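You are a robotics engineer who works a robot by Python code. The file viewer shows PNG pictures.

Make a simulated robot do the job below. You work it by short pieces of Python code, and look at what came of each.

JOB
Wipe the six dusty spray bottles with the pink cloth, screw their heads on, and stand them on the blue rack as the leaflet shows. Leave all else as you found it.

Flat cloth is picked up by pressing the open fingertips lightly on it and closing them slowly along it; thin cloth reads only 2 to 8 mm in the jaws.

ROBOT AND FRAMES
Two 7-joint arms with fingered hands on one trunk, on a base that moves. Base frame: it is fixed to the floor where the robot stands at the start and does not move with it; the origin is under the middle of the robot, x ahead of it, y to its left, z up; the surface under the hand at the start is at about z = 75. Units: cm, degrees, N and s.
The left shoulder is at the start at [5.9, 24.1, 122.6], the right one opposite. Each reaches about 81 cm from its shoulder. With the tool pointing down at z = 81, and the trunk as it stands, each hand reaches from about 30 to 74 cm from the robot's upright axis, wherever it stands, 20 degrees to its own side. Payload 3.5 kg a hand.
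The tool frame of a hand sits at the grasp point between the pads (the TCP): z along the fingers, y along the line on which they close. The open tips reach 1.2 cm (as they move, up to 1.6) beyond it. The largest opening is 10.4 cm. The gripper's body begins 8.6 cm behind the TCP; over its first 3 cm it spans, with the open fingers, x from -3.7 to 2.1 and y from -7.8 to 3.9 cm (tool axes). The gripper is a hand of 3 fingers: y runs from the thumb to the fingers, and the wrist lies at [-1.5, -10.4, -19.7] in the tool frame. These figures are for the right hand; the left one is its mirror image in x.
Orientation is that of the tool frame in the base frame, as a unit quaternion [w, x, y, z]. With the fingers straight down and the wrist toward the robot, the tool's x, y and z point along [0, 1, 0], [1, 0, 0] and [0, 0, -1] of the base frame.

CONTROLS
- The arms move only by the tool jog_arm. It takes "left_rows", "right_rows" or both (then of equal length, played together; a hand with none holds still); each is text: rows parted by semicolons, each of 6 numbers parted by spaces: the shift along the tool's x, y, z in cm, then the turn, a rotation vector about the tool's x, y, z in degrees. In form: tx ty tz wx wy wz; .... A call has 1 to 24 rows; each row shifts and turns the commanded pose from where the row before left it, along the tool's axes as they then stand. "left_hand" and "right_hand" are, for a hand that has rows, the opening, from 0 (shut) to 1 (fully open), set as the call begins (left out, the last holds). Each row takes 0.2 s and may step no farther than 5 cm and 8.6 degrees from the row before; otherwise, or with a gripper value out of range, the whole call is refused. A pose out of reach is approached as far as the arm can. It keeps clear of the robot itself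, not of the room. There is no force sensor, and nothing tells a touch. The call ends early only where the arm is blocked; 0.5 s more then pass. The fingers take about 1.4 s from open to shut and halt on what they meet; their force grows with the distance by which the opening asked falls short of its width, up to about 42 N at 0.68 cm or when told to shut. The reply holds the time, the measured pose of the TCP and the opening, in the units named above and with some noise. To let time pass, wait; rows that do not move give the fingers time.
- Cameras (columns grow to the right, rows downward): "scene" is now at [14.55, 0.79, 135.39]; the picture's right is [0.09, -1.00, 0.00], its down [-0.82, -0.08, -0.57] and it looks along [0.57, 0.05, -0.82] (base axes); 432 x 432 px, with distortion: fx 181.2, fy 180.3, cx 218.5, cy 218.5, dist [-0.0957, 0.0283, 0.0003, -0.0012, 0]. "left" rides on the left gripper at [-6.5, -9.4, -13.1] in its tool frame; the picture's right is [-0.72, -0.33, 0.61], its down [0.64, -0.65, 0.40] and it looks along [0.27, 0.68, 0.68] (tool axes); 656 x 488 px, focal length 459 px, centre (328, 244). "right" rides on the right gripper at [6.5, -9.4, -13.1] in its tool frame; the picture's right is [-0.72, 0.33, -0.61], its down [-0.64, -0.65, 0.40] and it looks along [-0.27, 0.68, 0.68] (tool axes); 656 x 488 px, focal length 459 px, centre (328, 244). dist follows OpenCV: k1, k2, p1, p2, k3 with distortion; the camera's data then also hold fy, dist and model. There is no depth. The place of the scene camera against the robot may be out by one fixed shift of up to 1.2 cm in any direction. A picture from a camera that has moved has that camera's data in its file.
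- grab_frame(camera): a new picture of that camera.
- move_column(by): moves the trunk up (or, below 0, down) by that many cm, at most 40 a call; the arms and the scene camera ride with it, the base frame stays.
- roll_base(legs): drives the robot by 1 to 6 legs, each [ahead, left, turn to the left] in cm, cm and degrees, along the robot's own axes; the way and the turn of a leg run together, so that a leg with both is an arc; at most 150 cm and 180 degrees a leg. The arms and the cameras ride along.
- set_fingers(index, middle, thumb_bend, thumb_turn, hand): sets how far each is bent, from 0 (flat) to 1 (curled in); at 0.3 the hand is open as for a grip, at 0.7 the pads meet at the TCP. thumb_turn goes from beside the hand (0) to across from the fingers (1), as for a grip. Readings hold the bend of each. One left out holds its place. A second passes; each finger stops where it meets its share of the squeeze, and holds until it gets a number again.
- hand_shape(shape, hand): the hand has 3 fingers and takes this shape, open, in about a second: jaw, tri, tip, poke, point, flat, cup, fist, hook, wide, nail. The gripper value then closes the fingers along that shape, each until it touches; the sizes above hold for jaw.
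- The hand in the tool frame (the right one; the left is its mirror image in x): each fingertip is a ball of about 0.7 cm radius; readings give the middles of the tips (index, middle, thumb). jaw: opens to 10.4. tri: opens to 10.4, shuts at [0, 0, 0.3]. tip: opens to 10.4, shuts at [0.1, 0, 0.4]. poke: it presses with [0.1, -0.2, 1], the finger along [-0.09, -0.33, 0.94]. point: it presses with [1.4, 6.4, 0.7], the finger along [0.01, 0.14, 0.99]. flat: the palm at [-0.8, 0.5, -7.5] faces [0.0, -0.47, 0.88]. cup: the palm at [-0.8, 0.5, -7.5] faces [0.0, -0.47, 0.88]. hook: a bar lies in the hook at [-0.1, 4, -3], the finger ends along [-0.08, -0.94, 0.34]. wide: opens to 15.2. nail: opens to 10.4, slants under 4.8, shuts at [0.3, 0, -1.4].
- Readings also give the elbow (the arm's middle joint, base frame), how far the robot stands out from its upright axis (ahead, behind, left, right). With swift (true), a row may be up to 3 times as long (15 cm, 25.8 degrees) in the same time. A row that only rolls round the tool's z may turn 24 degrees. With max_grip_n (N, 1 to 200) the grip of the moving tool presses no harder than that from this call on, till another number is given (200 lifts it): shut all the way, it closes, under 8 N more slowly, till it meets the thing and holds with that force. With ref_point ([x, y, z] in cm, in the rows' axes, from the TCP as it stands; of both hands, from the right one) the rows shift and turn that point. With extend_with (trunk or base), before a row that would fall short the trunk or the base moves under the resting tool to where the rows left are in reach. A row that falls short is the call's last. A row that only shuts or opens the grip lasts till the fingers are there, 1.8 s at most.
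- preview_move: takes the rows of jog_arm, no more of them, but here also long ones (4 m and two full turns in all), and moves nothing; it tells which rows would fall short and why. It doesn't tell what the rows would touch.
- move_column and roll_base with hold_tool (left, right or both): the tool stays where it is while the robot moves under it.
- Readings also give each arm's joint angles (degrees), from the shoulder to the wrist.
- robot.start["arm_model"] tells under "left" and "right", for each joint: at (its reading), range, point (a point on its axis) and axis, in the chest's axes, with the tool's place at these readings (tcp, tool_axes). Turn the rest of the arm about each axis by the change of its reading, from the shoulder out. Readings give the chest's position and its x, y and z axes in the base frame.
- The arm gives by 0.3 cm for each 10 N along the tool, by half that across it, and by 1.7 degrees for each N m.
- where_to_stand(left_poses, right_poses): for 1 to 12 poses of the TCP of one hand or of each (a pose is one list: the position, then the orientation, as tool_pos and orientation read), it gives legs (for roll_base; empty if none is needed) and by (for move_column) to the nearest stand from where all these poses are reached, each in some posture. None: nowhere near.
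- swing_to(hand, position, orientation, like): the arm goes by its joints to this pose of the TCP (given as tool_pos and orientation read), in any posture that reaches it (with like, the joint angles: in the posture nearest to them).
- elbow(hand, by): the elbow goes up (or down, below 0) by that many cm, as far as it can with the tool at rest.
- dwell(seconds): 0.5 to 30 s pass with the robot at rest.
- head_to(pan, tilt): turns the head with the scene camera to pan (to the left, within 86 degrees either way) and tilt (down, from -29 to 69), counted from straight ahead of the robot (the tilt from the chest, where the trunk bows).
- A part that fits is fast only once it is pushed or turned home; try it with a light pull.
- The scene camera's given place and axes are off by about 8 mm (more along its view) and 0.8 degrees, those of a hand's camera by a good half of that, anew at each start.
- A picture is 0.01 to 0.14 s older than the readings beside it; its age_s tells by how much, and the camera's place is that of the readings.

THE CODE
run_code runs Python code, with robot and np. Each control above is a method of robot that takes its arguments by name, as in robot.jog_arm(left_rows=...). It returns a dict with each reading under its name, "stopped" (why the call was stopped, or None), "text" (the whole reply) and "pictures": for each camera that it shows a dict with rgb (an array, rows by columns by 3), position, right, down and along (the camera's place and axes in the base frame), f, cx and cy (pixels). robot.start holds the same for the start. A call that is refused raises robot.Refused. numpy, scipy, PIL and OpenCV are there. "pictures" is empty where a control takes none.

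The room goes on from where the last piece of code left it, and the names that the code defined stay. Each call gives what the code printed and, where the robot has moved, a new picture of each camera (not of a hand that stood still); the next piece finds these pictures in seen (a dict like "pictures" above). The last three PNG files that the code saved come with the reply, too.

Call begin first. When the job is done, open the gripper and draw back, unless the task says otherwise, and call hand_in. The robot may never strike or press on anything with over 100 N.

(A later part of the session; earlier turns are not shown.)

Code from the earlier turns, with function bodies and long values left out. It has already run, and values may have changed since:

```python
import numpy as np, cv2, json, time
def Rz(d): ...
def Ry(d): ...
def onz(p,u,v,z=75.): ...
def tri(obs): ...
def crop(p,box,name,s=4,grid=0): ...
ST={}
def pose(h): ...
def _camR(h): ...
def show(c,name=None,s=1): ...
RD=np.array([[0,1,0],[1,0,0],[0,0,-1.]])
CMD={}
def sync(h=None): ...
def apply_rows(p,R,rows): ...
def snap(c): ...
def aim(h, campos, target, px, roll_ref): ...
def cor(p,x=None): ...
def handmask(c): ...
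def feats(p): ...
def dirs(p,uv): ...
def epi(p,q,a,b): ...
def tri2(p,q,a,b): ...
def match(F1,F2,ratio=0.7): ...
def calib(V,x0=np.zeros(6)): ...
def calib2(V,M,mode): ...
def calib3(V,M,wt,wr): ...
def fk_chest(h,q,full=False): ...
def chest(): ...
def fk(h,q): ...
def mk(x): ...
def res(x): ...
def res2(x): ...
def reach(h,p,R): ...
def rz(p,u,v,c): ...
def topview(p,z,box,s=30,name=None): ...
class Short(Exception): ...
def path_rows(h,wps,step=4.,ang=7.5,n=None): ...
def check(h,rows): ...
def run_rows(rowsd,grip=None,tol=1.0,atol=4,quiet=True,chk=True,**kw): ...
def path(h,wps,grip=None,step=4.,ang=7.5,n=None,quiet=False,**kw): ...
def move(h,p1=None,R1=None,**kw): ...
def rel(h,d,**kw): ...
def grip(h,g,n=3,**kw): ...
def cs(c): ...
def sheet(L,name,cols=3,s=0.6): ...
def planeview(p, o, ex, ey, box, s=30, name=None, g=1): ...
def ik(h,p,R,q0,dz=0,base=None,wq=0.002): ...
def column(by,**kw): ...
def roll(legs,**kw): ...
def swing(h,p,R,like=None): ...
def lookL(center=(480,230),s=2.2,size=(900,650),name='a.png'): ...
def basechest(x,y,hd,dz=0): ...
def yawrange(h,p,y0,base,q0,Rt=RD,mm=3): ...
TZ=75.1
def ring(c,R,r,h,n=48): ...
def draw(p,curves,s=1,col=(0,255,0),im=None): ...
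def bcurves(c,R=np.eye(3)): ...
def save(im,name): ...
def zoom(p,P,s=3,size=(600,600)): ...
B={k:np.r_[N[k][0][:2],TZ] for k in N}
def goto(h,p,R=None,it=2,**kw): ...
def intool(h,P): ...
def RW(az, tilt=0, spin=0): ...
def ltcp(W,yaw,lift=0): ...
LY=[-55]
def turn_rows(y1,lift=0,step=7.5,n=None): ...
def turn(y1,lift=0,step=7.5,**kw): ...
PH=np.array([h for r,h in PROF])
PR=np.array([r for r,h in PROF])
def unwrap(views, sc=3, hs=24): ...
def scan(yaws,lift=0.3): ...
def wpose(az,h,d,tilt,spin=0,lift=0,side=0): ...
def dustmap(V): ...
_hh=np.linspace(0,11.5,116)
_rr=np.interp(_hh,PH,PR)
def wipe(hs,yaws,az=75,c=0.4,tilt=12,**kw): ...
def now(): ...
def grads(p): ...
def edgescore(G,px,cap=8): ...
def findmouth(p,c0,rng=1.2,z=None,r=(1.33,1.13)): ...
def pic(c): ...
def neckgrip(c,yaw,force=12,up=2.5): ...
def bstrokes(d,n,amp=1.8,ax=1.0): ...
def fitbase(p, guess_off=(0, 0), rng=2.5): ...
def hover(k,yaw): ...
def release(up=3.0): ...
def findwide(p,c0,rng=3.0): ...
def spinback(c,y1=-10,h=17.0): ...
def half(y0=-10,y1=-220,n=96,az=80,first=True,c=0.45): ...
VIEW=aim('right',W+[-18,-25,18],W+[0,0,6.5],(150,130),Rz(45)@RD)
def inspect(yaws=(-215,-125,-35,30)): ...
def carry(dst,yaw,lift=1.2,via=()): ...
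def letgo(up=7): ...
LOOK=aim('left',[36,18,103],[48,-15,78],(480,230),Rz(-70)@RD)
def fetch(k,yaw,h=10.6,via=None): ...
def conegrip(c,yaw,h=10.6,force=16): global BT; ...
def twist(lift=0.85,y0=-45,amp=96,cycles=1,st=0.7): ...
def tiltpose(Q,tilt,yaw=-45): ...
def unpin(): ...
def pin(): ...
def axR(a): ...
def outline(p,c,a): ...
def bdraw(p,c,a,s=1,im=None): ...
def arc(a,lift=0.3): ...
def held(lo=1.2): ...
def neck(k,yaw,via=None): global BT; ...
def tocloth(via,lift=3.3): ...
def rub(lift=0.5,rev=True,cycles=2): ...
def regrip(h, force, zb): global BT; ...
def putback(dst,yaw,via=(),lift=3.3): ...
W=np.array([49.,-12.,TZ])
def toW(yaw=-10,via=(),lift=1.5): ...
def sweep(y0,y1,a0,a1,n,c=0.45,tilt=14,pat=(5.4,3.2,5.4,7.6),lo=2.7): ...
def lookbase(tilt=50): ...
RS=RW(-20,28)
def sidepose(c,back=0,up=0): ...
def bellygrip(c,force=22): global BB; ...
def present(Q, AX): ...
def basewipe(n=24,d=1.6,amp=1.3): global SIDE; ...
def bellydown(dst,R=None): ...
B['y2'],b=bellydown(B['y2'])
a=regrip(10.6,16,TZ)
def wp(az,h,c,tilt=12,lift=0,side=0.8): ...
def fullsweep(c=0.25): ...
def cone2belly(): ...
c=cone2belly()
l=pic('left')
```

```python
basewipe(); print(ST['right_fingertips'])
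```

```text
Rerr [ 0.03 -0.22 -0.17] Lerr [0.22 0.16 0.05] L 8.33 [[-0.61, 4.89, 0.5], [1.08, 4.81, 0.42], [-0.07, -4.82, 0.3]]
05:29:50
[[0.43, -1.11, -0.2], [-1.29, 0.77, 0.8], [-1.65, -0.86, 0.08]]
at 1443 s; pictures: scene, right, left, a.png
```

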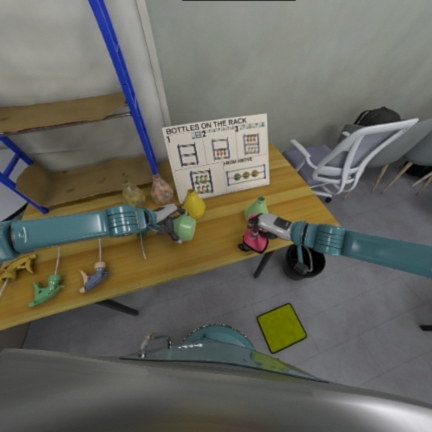

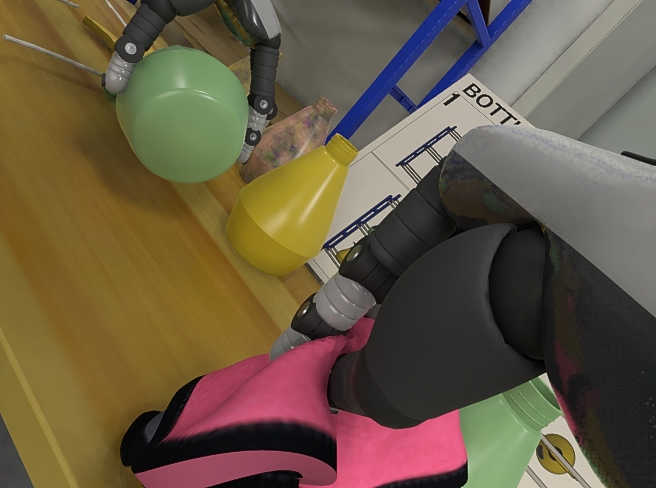

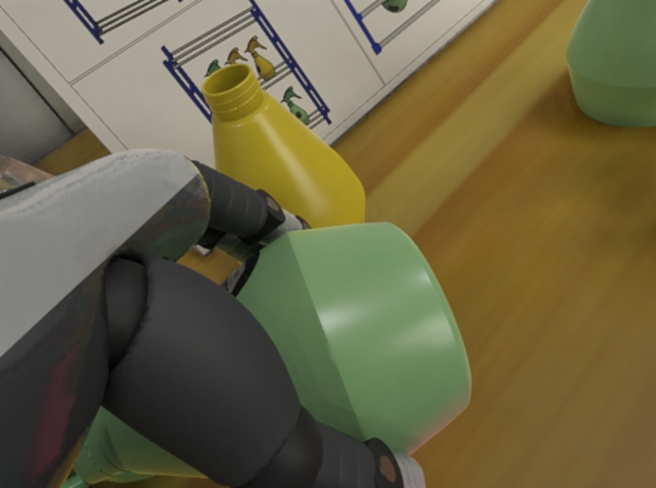

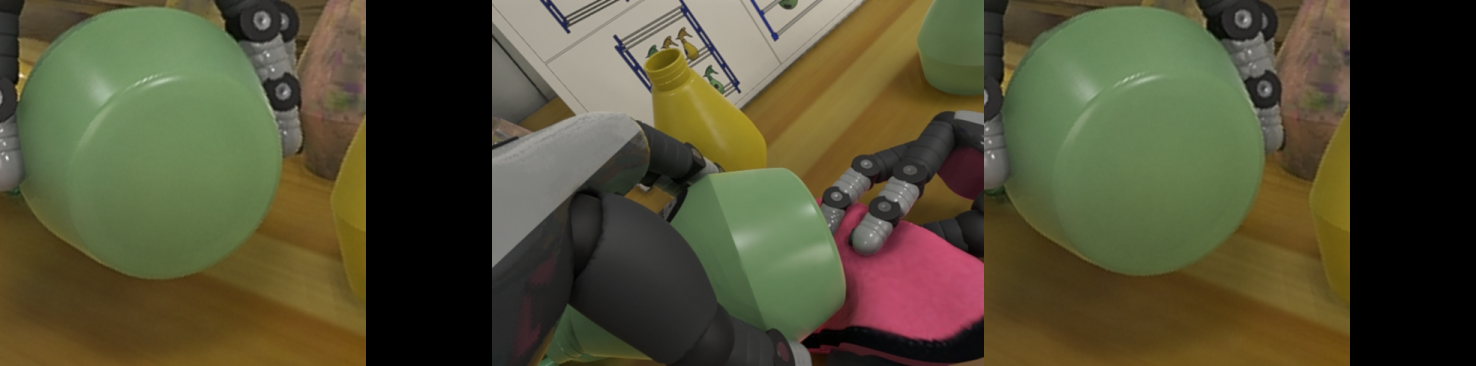

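```python
def bellydown(dst,via=(),R=None):
    R=SIDE[1] if R is None else R
    p=dst-R@BB[0]
    path('left',[(np.r_[SIDE[0][:2],SIDE[0][2]+4],R)],quiet=True,ang=7); held(8.0)
    path('left',[(np.r_[v,TZ+4.5]-R@BB[0],R) for v in via]+[(p+[0,0,4],R),(p+[0,0,1.5],R)],quiet=True,step=3); sync('left')
    move('left',p+[0,0,0.05],R,step=1,quiet=True)
    grip('left',1.0,n=3)
    path('left',[(p-R[:,2]*7+[0,0,1],R),(p-R[:,2]*8+[0,0,14],R)],step=2.5,quiet=True)
    path('left',[(dst+[-2,2,20],Rz(-70)@RD),(dst+[0,0,18],Rz(-40)@RD)],quiet=True,grip=0.6); LY[0]=-40
    a=cs('left'); c,s_=findwide(a,dst,1.5); print('now at',c,s_)
    return c,draw(a,bcurves(c))
path('right',[(VIEW[0]+[0,0,12],VIEW[1]),(VIEW[0]+[4,-12,15],VIEW[1])],quiet=True)
B['g2'],b=bellydown(np.array([65.2,-27.3,TZ]),via=[[54,-24]])
path('right',[(VIEW[0]+[0,0,12],VIEW[1]),VIEW],quiet=True)
a=neck('p',-20,via=[([66,-10,95],Rz(-25)@RD)])
sheet([b,draw(a,bcurves(B['p'])),pic('left')],'a.png',cols=3,s=0.7); print(now())
```

```text
left gap 9.76 tips [[-0.64, 5.91, 0.3], [1.17, 5.91, 0.4], [0.0, -5.92, 0.13]] bend [0.3, 0.3, 0.35, 0.97]
now at [ 65.26 -26.92  75.1 ] 15.461187850755842
mouth [74.47 -1.86 75.1 ] 15.633390527895482
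left gap 1.8 tips [[-0.69, 1.38, 0.44], [1.16, 1.45, 0.36], [0.14, -2.1, 0.27]] bend [0.64, 0.65, 0.62, 1.0]
bottle in tool [ 0.13  0.25 12.66]
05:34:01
at 1477 s; pictures: scene, left, a.png
```

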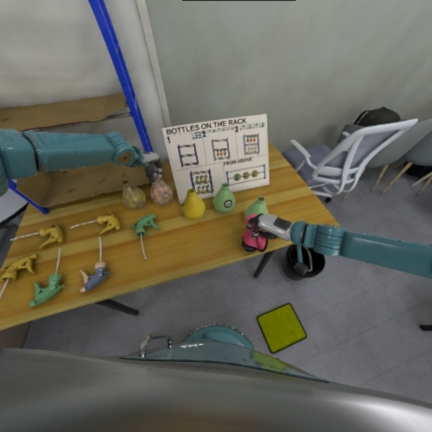

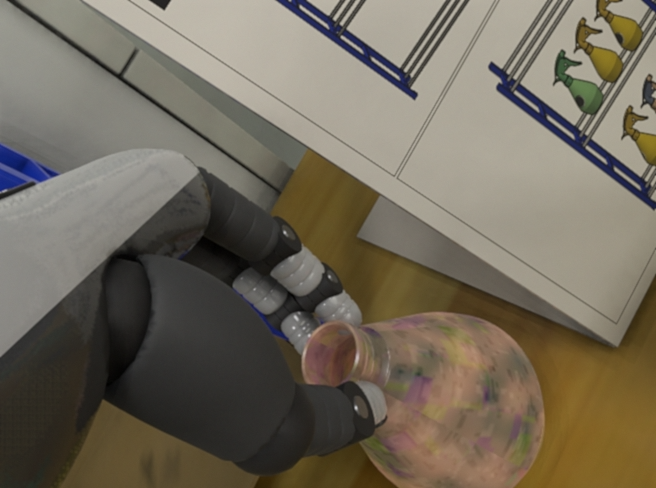

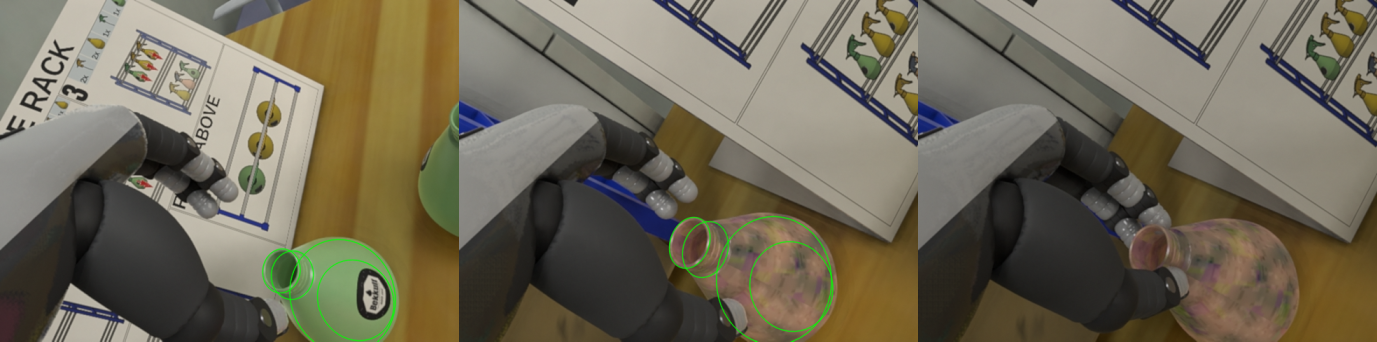

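```python
toW(-10,via=[[61,-3.3]],lift=4.5)
a=regrip(10.6,16,TZ); held(2.8)
fullsweep(0.3)
```

```text
left gap 3.17 tips [[-0.59, 2.24, 0.4], [1.09, 2.27, 0.41], [0.03, -2.5, 0.35]] bend [0.58, 0.58, 0.57, 1.0]
left gap 4.95 tips [[-0.64, 3.29, 0.37], [1.09, 3.31, 0.38], [0.0, -3.34, 0.34]] bend [0.5, 0.5, 0.52, 1.0]
mouth [ 49.04 -11.84  75.1 ] 15.432464623395402
left gap 3.28 tips [[-0.6, 2.26, 0.4], [1.09, 2.43, 0.4], [-0.02, -2.46, 0.31]] bend [0.58, 0.57, 0.57, 1.0]
bottle in tool [ 0.2   0.12 10.73]
t 1507.7 Rerr [-0.07 -0.04 -0.18] Lerr [0.13 0.08 0.39] L 3.18 [[-0.65, 2.44, 0.39], [1.09, 2.43, 0.4], [-0.05, -2.31, 0.34]] R 0.01 [[0.44, -1.62, -0.54], [-1.19, 1.09, 0.92], [-1.84, -0.13, -0.13]]
t 1513.6 Rerr [ 0.18 -0.04  0.02] Lerr [0.11 0.09 0.34] L 3.25 [[-0.61, 2.26, 0.4], [1.08, 2.34, 0.34], [-0.05, -2.31, 0.34]] R 0.01 [[0.44, -1.62, -0.54], [-1.24, 1.14, 0.9], [-1.74, -0.3, -0.07]]
t 1519.8 Rerr [ 0.04 -0.23 -0.09] Lerr [0.15 0.1  0.3 ] L 3.3 [[-0.66, 2.06, 0.4], [1.14, 2.34, 0.28], [0.04, -2.28, 0.27]] R 0.01 [[0.44, -1.62, -0.54], [-1.24, 1.14, 0.9], [-1.74, -0.3, -0.07]]
t 1526.0 Rerr [ 0.14 -0.21 -0.08] Lerr [ 0.03 -0.    0.37] L 3.19 [[-0.6, 1.91, 0.26], [1.22, 2.23, 0.37], [-0.21, -2.42, 0.21]] R 0.01 [[0.44, -1.62, -0.54], [-1.24, 1.14, 0.9], [-1.74, -0.3, -0.07]]
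t 1532.0 Rerr [ 0.3  -0.2  -0.12] Lerr [0.03 0.34 0.37] L 3.25 [[-0.58, 1.7, 0.3], [0.89, 2.18, 0.31], [-0.31, -2.3, 0.2]] R 0.01 [[0.43, -1.74, -0.49], [-1.13, 1.21, 0.95], [-1.84, -0.23, -0.21]]
t 1538.0 Rerr [ 0.48 -0.18 -0.08] Lerr [0.04 0.09 0.37] L 3.16 [[-0.58, 1.7, 0.3], [1.19, 2.37, 0.31], [-0.12, -1.81, 0.21]] R 0.01 [[0.43, -1.74, -0.49], [-1.13, 1.21, 0.95], [-1.84, -0.23, -0.21]]
t 1541.5 Rerr [0.56 0.05 0.17] Lerr [-0.09  0.26  0.23] L 3.11 [[-0.58, 1.7, 0.3], [1.19, 2.37, 0.31], [-0.08, -2.03, 0.27]] R 0.01 [[0.36, -1.62, -0.52], [-1.32, 1.19, 0.89], [-1.84, -0.23, -0.21]]
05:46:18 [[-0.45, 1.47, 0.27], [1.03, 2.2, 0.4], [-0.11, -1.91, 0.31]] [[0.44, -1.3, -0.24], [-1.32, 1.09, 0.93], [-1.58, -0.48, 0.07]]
at 1558 s; pictures: scene, right, left, a.png, b.png
```

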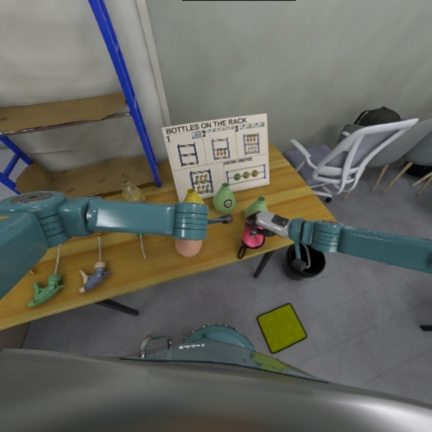

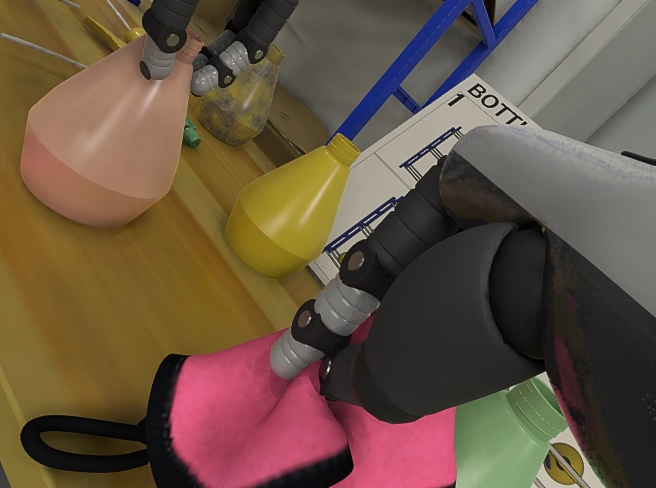

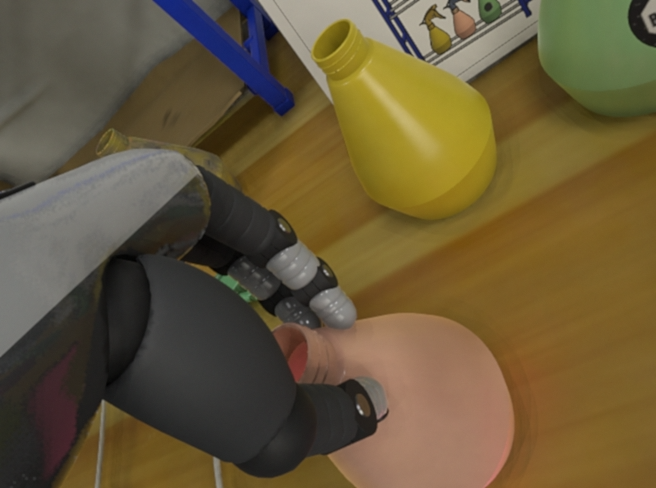

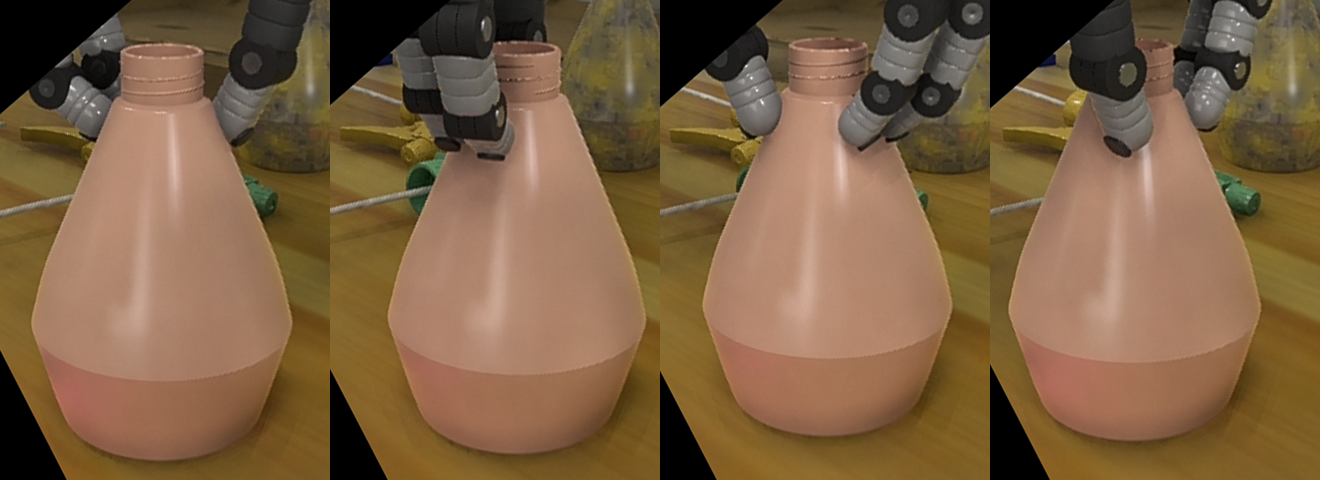

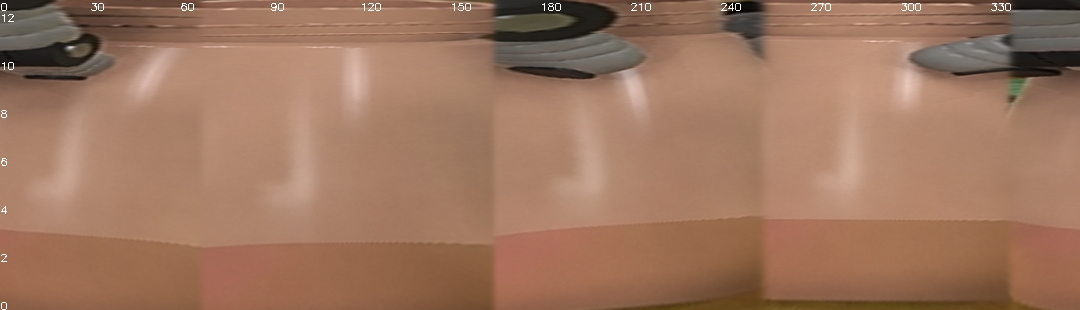

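```python
def cone2belly():
    turn(LY[0],0.0)
    grip('left',0.3,n=1); letgo(8)
    a=cs('left'); c,s_=findwide(a,W,2.5); print(c,s_)
    if s_<9: save(draw(a,bcurves(c)),'a.png'); raise Short('mouth')
    pre=(c+[0,0,3.7]-Rz(-20)@[10,0,0]+[0,0,6],RS)
    path('left',[(c+[-2,1,19],Rz(-70)@RD)],quiet=True)
    a=cs('left'); c,s_=findmouth(a,c,0.5); print(c,s_)
    path('left',[(pre[0]+[1,0,5],RS),pre],grip=1.0,quiet=True)
    l=pic('left')
    bellygrip(c); return c,l
c,l0=cone2belly()
l=pic('left'); sheet([l0,bdraw(l,c,[0,0,1]),pic('right')],'a.png',cols=3,s=0.75); print(now(),ST['right_fingertips'])
```

```text
left gap 3.22 tips [[-0.55, 1.75, 0.29], [1.03, 2.43, 0.28], [-0.14, -2.23, 0.23]] bend [0.64, 0.58, 0.58, 1.0]
[ 48.66 -10.88  75.1 ] 13.58711683887955
[ 48.86 -11.18  75.1 ] 15.868500774095619
off [-0.08  0.08  0.2 ]
left gap 8.16 tips [[-0.71, 4.57, 0.47], [1.12, 4.62, 0.38], [0.1, -4.97, 0.28]] bend [0.4, 0.4, 0.38, 0.98]
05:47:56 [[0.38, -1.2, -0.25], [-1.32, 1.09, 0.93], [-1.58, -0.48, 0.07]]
at 1574 s; pictures: scene, left, a.png
```

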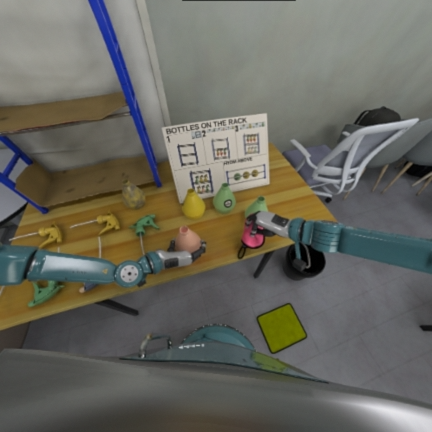

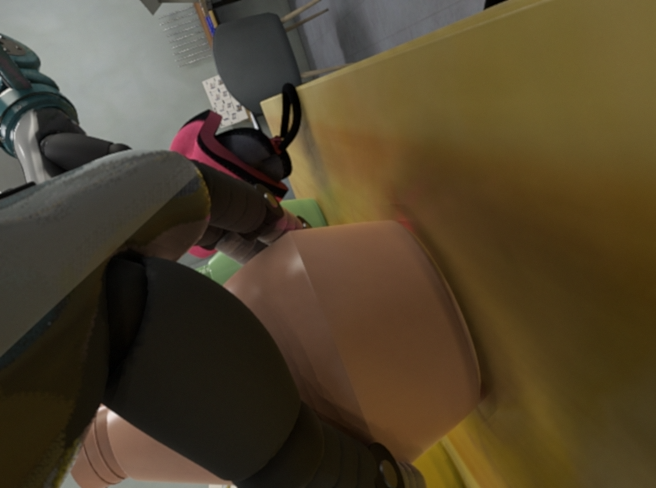

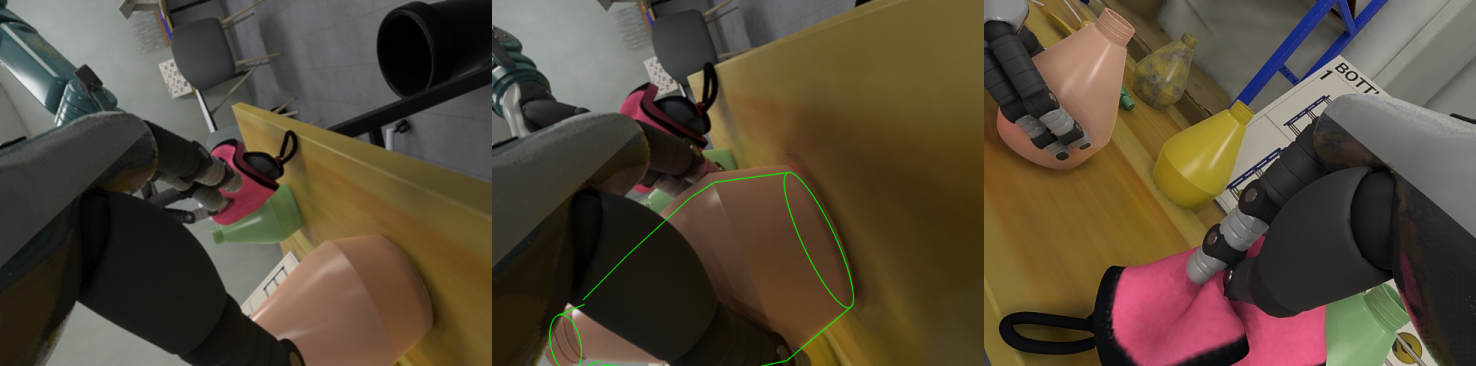

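```python
_held=held
def held(lo=1.2): _held(7.5 if lo==8.0 else lo)
basewipe(d=1.75); print(ST['right_fingertips'])
```

```text
Rerr [-0.03  0.14 -0.11] Lerr [ 0.13  0.19 -0.15] L 7.96 [[-0.6, 4.57, 0.41], [1.18, 4.47, 0.37], [0.05, -5.04, 0.34]]
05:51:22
[[0.42, -1.37, -0.33], [-1.22, 1.34, 1.04], [-1.35, -0.27, -0.02]]
at 1598 s; pictures: scene, right, left, a.png
```

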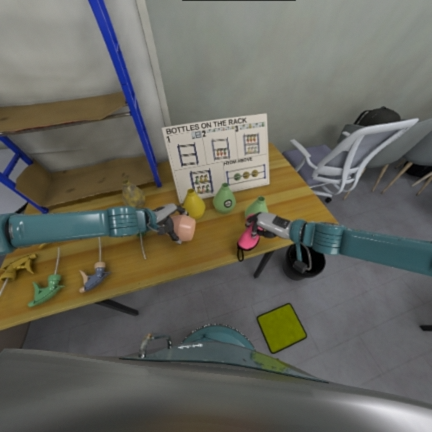

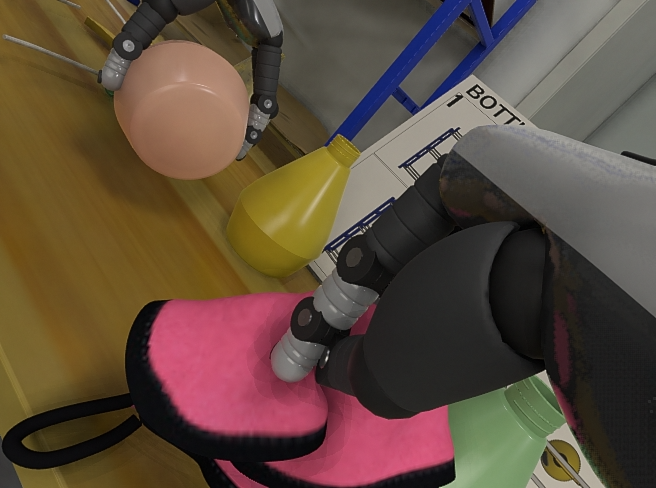

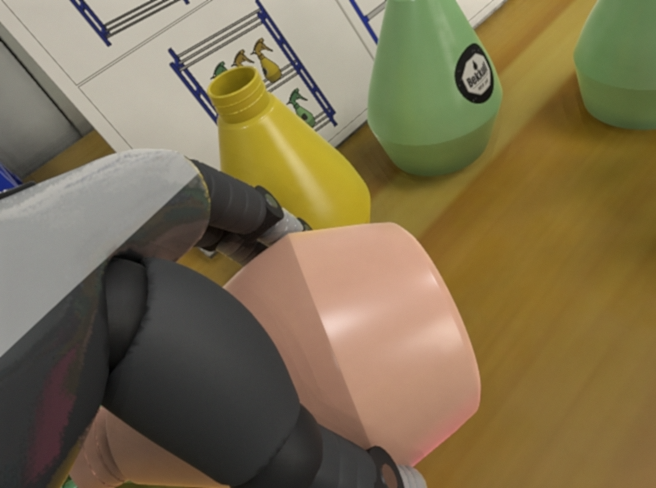

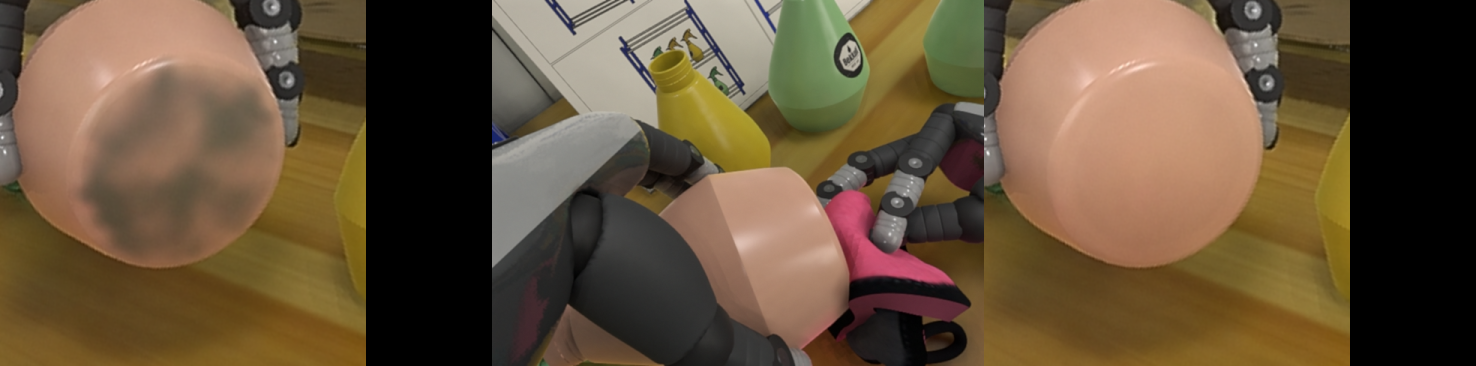

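```python
B['p'],b=bellydown(np.array([61.2,-4.8,TZ]),via=[[54,-7]])
move('left',*LOOK,quiet=True)
path('right',[([47.5,-24,90],Rz(75)@Ry(-10)@RD),([48.5,-16,88],Rz(95)@RD)])
u=lookL(name=None,size=(656,488),s=1.7,center=(450,180))
sheet([b,u],'a.png',cols=2,s=1); print(now())
```

```text
left gap 10.07 tips [[-0.6, 5.89, 0.32], [1.17, 5.91, 0.38], [-0.08, -5.86, 0.17]] bend [0.31, 0.3, 0.31, 0.97]
now at [61.18 -4.9  75.1 ] 15.808598133796194
right at [ 48.45 -16.    88.08] err [-0.05 -0.    0.08] 0.3 deg gap 0.01 q [105.8, -8.9, -141.4, 66.8, 0.3, 37.4, 86.4]
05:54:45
at 1624 s; pictures: scene, right, left, a.png
```

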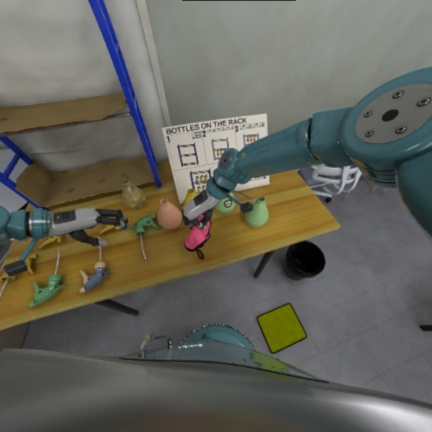

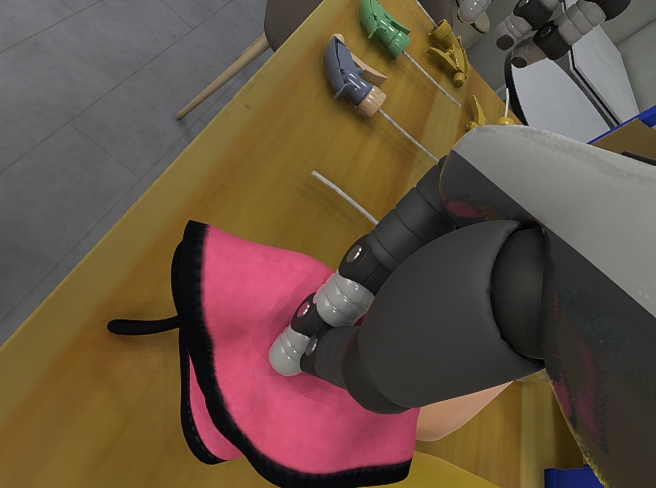

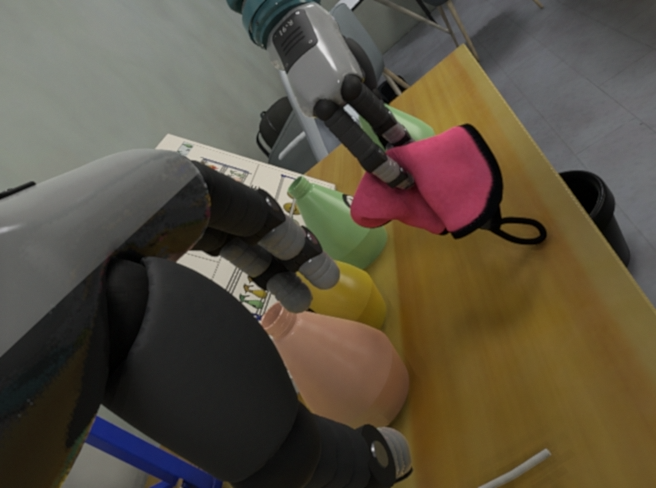

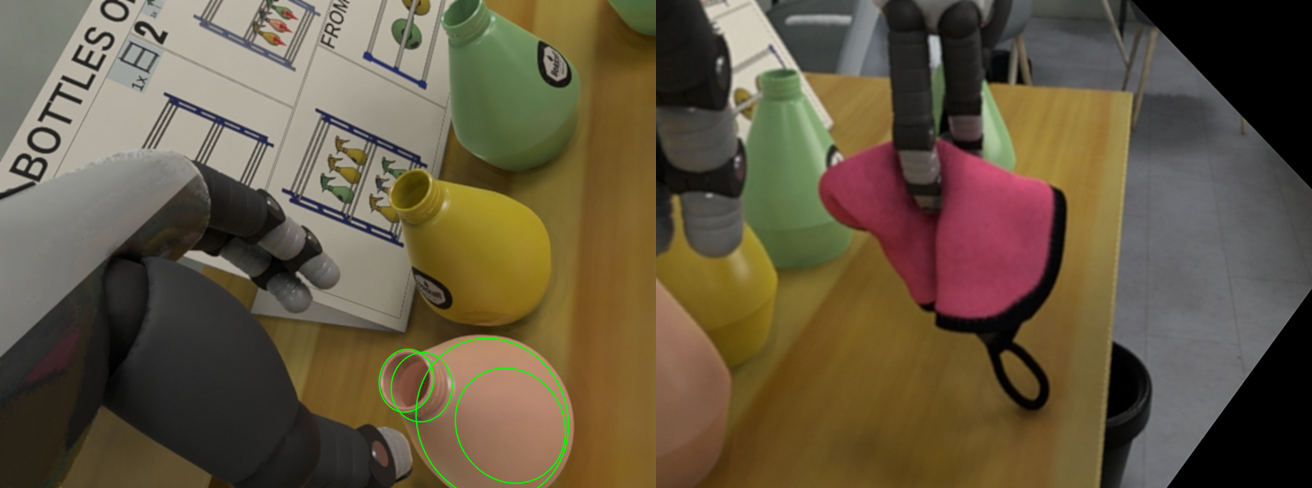

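```python
now()
print(pose('left')[0], pose('right')[0])
import inspect as _insp, glob
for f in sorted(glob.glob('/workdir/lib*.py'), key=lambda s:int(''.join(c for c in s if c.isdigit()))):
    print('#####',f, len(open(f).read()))
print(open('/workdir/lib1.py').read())
```

```text
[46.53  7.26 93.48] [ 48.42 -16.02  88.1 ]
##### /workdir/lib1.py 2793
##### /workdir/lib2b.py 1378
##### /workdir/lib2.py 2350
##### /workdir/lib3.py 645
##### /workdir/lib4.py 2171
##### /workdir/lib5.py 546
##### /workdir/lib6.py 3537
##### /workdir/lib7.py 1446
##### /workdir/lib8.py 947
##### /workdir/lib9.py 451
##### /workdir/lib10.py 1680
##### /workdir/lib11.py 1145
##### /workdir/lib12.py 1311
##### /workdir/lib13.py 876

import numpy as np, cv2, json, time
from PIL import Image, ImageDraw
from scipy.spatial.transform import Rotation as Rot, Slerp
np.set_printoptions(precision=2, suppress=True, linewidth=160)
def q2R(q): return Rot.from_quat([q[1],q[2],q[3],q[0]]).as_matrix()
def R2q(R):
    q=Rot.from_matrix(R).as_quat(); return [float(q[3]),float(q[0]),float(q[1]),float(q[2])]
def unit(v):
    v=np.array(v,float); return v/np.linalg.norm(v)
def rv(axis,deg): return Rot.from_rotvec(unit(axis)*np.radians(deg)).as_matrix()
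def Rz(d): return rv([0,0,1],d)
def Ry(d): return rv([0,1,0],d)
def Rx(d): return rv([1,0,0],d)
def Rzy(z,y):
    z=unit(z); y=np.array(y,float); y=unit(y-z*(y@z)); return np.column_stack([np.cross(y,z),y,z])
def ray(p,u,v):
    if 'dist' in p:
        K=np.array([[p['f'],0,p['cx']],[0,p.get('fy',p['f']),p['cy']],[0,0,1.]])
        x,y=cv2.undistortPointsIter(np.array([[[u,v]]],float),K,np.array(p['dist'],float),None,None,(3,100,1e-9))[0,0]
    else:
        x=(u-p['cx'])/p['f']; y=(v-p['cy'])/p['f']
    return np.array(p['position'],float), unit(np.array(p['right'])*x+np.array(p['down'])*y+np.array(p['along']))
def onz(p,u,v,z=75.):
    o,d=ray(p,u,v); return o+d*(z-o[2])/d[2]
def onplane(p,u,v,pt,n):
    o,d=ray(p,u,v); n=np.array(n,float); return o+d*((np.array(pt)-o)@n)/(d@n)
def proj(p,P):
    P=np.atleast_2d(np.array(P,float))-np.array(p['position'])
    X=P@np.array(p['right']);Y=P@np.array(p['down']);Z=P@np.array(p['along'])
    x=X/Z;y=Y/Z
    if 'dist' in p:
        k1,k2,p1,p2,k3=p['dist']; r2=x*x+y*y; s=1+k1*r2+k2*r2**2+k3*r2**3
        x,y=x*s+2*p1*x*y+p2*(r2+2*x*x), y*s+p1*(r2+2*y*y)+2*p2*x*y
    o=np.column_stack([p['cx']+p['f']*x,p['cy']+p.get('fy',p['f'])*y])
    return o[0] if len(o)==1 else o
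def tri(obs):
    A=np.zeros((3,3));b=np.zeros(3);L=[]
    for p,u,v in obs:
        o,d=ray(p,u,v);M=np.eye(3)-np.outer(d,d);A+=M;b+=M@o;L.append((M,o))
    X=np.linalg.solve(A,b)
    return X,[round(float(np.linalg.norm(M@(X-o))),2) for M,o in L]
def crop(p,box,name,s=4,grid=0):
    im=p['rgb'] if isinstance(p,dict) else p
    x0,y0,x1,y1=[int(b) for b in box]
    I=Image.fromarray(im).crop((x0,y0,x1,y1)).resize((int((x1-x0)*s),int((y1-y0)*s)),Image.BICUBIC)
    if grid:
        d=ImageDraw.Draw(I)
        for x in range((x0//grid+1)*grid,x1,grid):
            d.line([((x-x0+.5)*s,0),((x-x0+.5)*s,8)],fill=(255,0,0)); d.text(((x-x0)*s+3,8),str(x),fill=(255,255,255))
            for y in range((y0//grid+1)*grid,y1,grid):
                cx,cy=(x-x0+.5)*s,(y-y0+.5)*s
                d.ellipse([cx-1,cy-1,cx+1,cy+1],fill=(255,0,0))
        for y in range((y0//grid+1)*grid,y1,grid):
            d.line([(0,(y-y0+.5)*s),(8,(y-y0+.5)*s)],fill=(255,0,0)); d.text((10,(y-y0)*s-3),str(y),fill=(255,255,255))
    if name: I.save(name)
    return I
at 1624 s; pictures: none, as the robot has not moved
```

```python
import inspect as I_
pl=pic('left');pr=pic('right');ps=pic('scene')
save(pl['rgb'],'a.png');save(pr['rgb'],'b.png');save(cv2.resize(ps['rgb'],None,fx=2,fy=2,interpolation=cv2.INTER_CUBIC),'c.png')
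print(now()); print(B,W,VIEW,LOOK)
```

```text
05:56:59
{'g2': array([ 65.26, -26.92,  75.1 ]), 'y2': array([ 64.44, -14.42,  75.1 ]), 'g1': array([ 56.5, -38. ,  75.1]), 'p': array([61.18, -4.9 , 75.1 ]), 'y1': array([73.93,  9.82, 75.1 ])} [ 49.  -12.   75.1] (array([ 45.55, -31.52,  85.32]), array([[-0.68,  0.67,  0.29],
       [ 0.73,  0.59,  0.36],
       [ 0.07,  0.46, -0.89]])) (array([46.53,  7.59, 93.89]), array([[ 0.94,  0.31,  0.11],
       [ 0.33, -0.89, -0.32],
       [-0.  ,  0.34, -0.94]]))
at 1629 s; pictures: a.png, b.png, c.png
```

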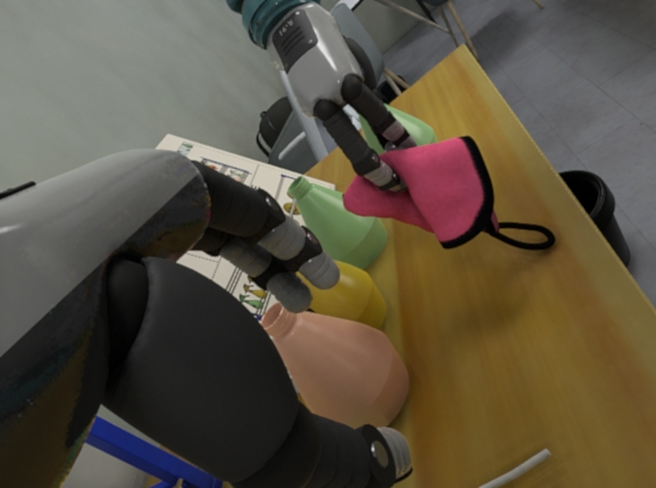

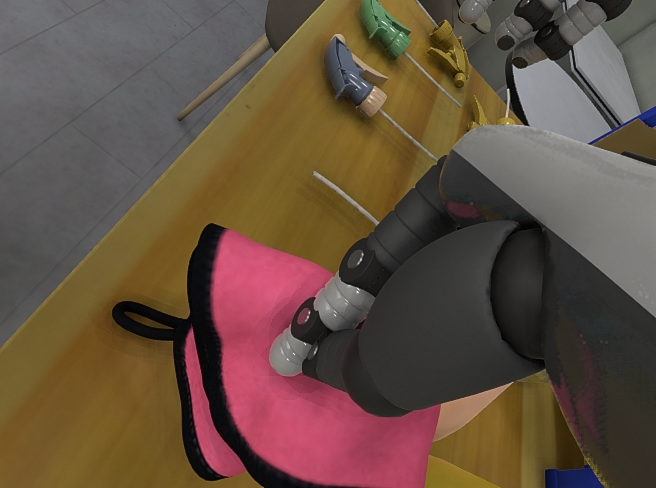

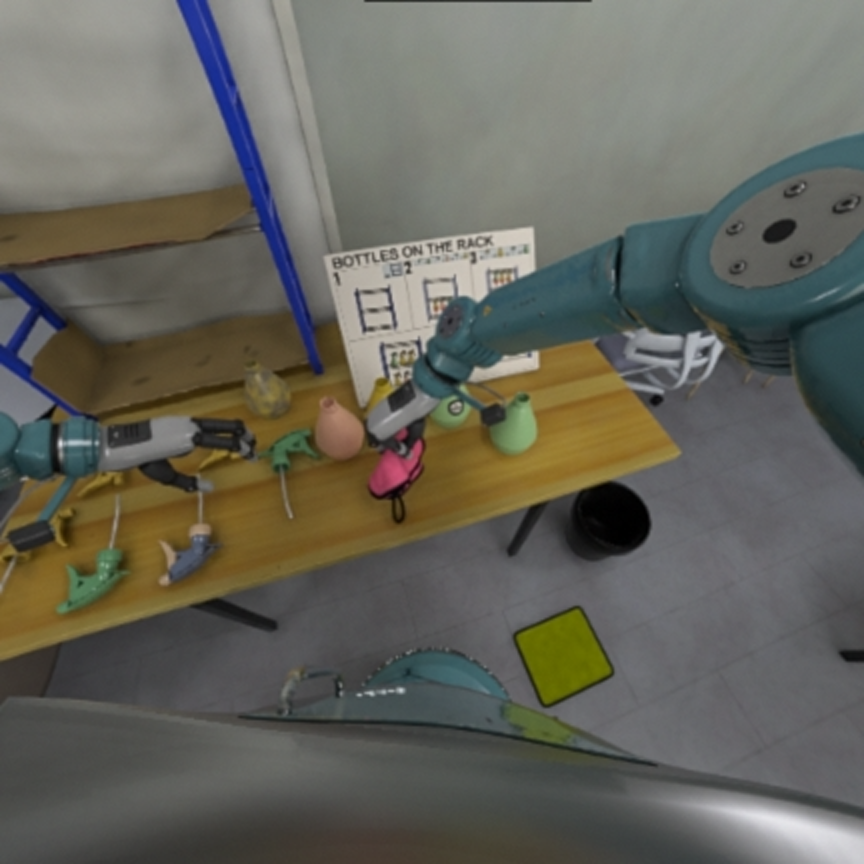

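```python
R=CMD['right'][1]
path('right',[([46.5,-15.5,84],R),([48.5,-15.5,80.5],R),([50,-15.5,77.3],R)],step=2)
grip('right',0.5,n=3); grip('right',0.8,n=2)
path('right',[([50,-15.5,90],R)],step=3)
pl=cs('left');pr=pic('right')
save(pl['rgb'],'a.png');save(pr['rgb'],'b.png'); print(now())
```

```text
right at [ 50.14 -15.49  77.49] err [0.14 0.01 0.19] 0.2 deg gap 0.01 q [78.1, -10.8, -123.2, 37.0, -32.0, 47.6, 90.8]
right gap 5.56 tips [[0.75, 3.13, 0.27], [-1.22, 4.03, 0.3], [0.04, -3.39, 0.37]] bend [0.52, 0.45, 0.49, 1.0]
right gap 7.83 tips [[0.69, 6.19, -0.09], [-1.0, 4.0, 0.36], [0.0, -4.96, 0.28]] bend [0.31, 0.44, 0.38, 0.98]
right at [ 50.07 -15.54  90.08] err [ 0.07 -0.04  0.08] 0.3 deg gap 8.18 q [91.3, 0.8, -108.9, 63.1, -50.5, 49.8, 113.8]
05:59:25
at 1644 s; pictures: scene, right, a.png, b.png
```

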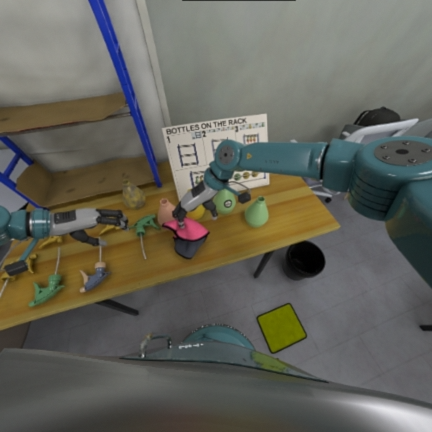

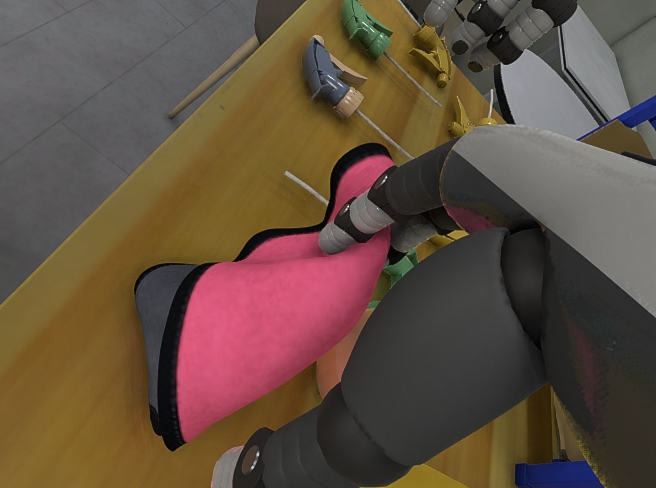

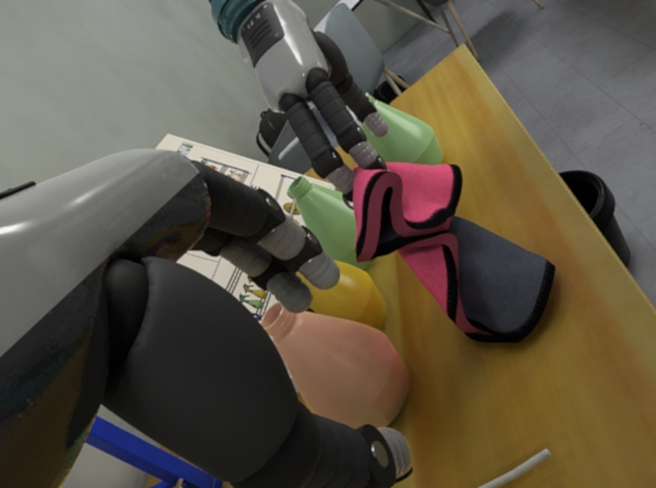

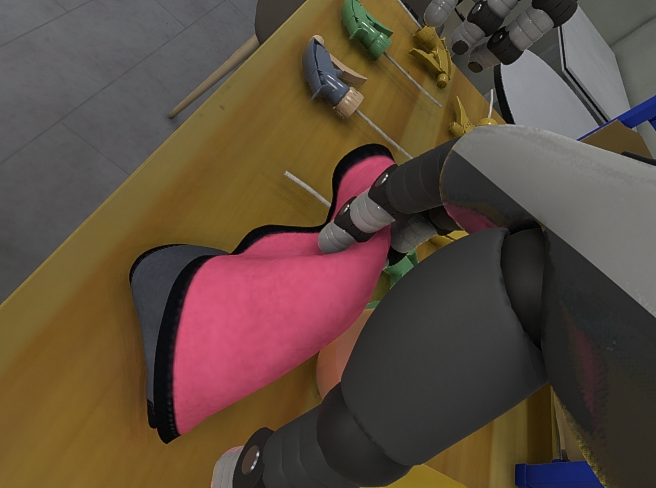

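```python
pl=cs('left');pr=pic('right')
P=pose('right')[0]
save(zoom(pl,P+[0,2,-3],s=3.5,size=(900,900))['rgb'],'a.png')
crop(pr,(200,100,480,360),'b.png',s=3)
print(ST['right_fingertips'],ST['right_bend'])
```

```text
[[0.54, 4.81, 0.4], [-1.11, 5.03, 0.49], [0.0, -4.96, 0.28]] [0.38, 0.37, 0.38, 0.98]
at 1646 s; pictures: scene, a.png, b.png
```

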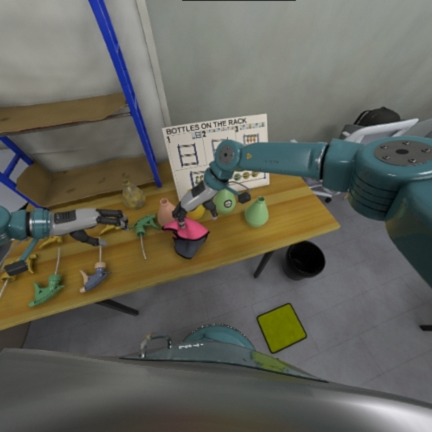

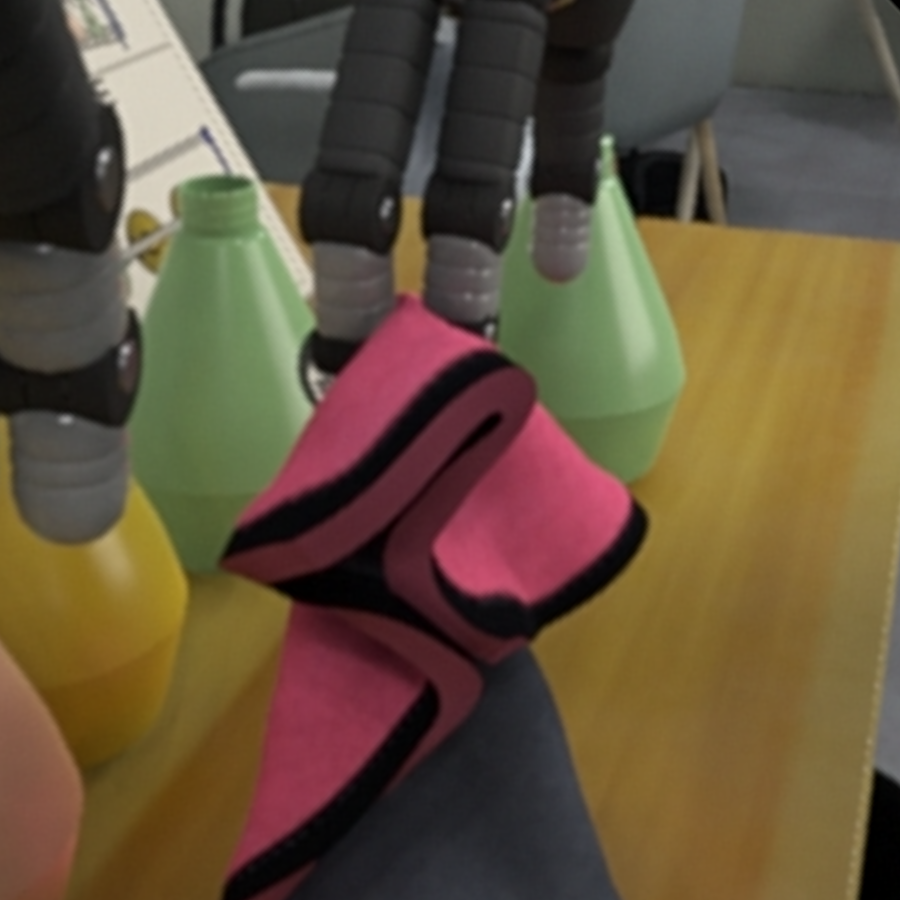

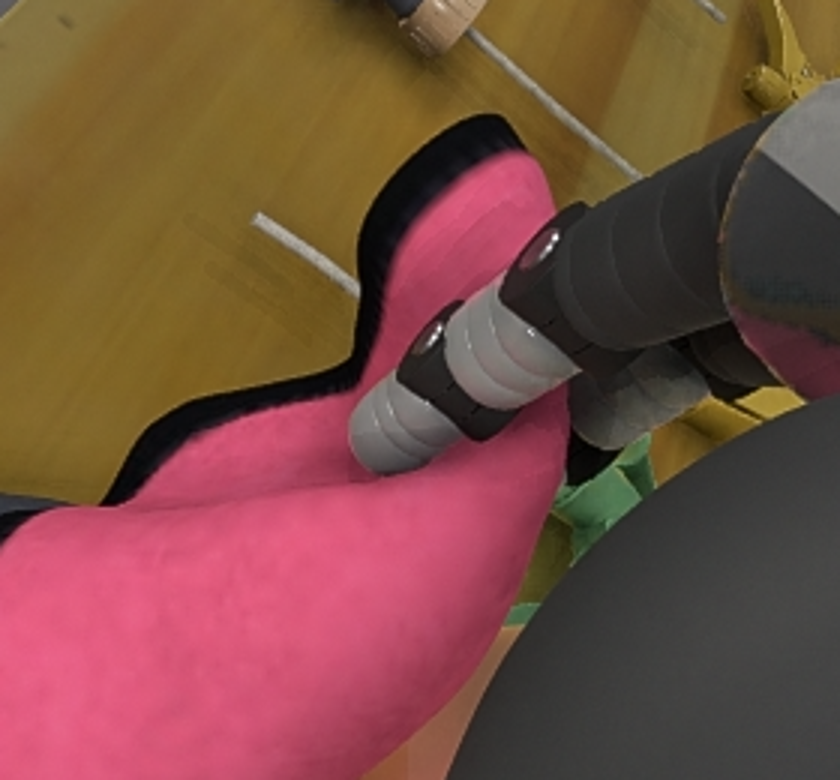

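```python
for uv in [(470,340),(520,340),(553,265),(460,168),(452,215),(360,260),(375,170)]:
    print(uv,onz(pl,*uv,75.6),onz(pl,*uv,80),onz(pl,*uv,85))
print(tri([(pl,553,265),(pr,153,425)]),tri([(pl,460,168),(pr,170,440)]),tri([(pl,520,340),(pr,135,265)]))
print(pl['position'],pr['position'])
```

```text
(470, 340) [50.97 -6.77 75.6 ] [48.54 -2.97 80.  ] [45.78  1.36 85.  ]
(520, 340) [46.97 -5.18 75.6 ] [45.18 -1.63 80.  ] [43.15  2.4  85.  ]
(553, 265) [ 43.31 -10.92  75.6 ] [42.1  -6.45 80.  ] [40.74 -1.38 85.  ]
(460, 168) [ 50.23 -31.74  75.6 ] [ 47.92 -23.94  80.  ] [ 45.3  -15.08  85.  ]
(452, 215) [ 51.76 -23.75  75.6 ] [ 49.2  -17.23  80.  ] [46.3  -9.83 85.  ]
(360, 260) [ 65.1  -24.75  75.6 ] [ 60.42 -18.07  80.  ] [ 55.09 -10.48  85.  ]
(375, 170) [ 64.74 -45.31  75.6 ] [ 60.11 -35.35  80.  ] [ 54.85 -24.02  85.  ]
(array([ 48.01, -15.75,  71.4 ]), [3.44, 3.44]) (array([ 48.29, -19.24,  83.02]), [1.77, 1.77]) (array([45.67, -7.85, 72.97]), [2.4, 2.4])
[ 35.79  17.04 103.13] [ 45.13 -24.8  102.93]
at 1646 s; pictures: none, as the robot has not moved
```

```python
tgt=np.array([49,-13,82.])
V=[pl]
for cp in ([28,8,97],):
    p_,R_=aim('left',cp,tgt,(490,240),LOOK[1])
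    print(p_)
    move('left',p_,R_); V.append(cs('left'))
save(zoom(V[-1],tgt,s=2.5,size=(900,800))['rgb'],'a.png'); print(now())
```

```text
[43.16  1.33 91.73]
left at [43.06  1.07 91.71] err [-0.1  -0.26 -0.02] 0.2 deg gap 6.18 q [77.9, 89.7, -126.5, 140.9, 124.9, 31.0, -79.9]
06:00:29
at 1648 s; pictures: scene, left, a.png
```

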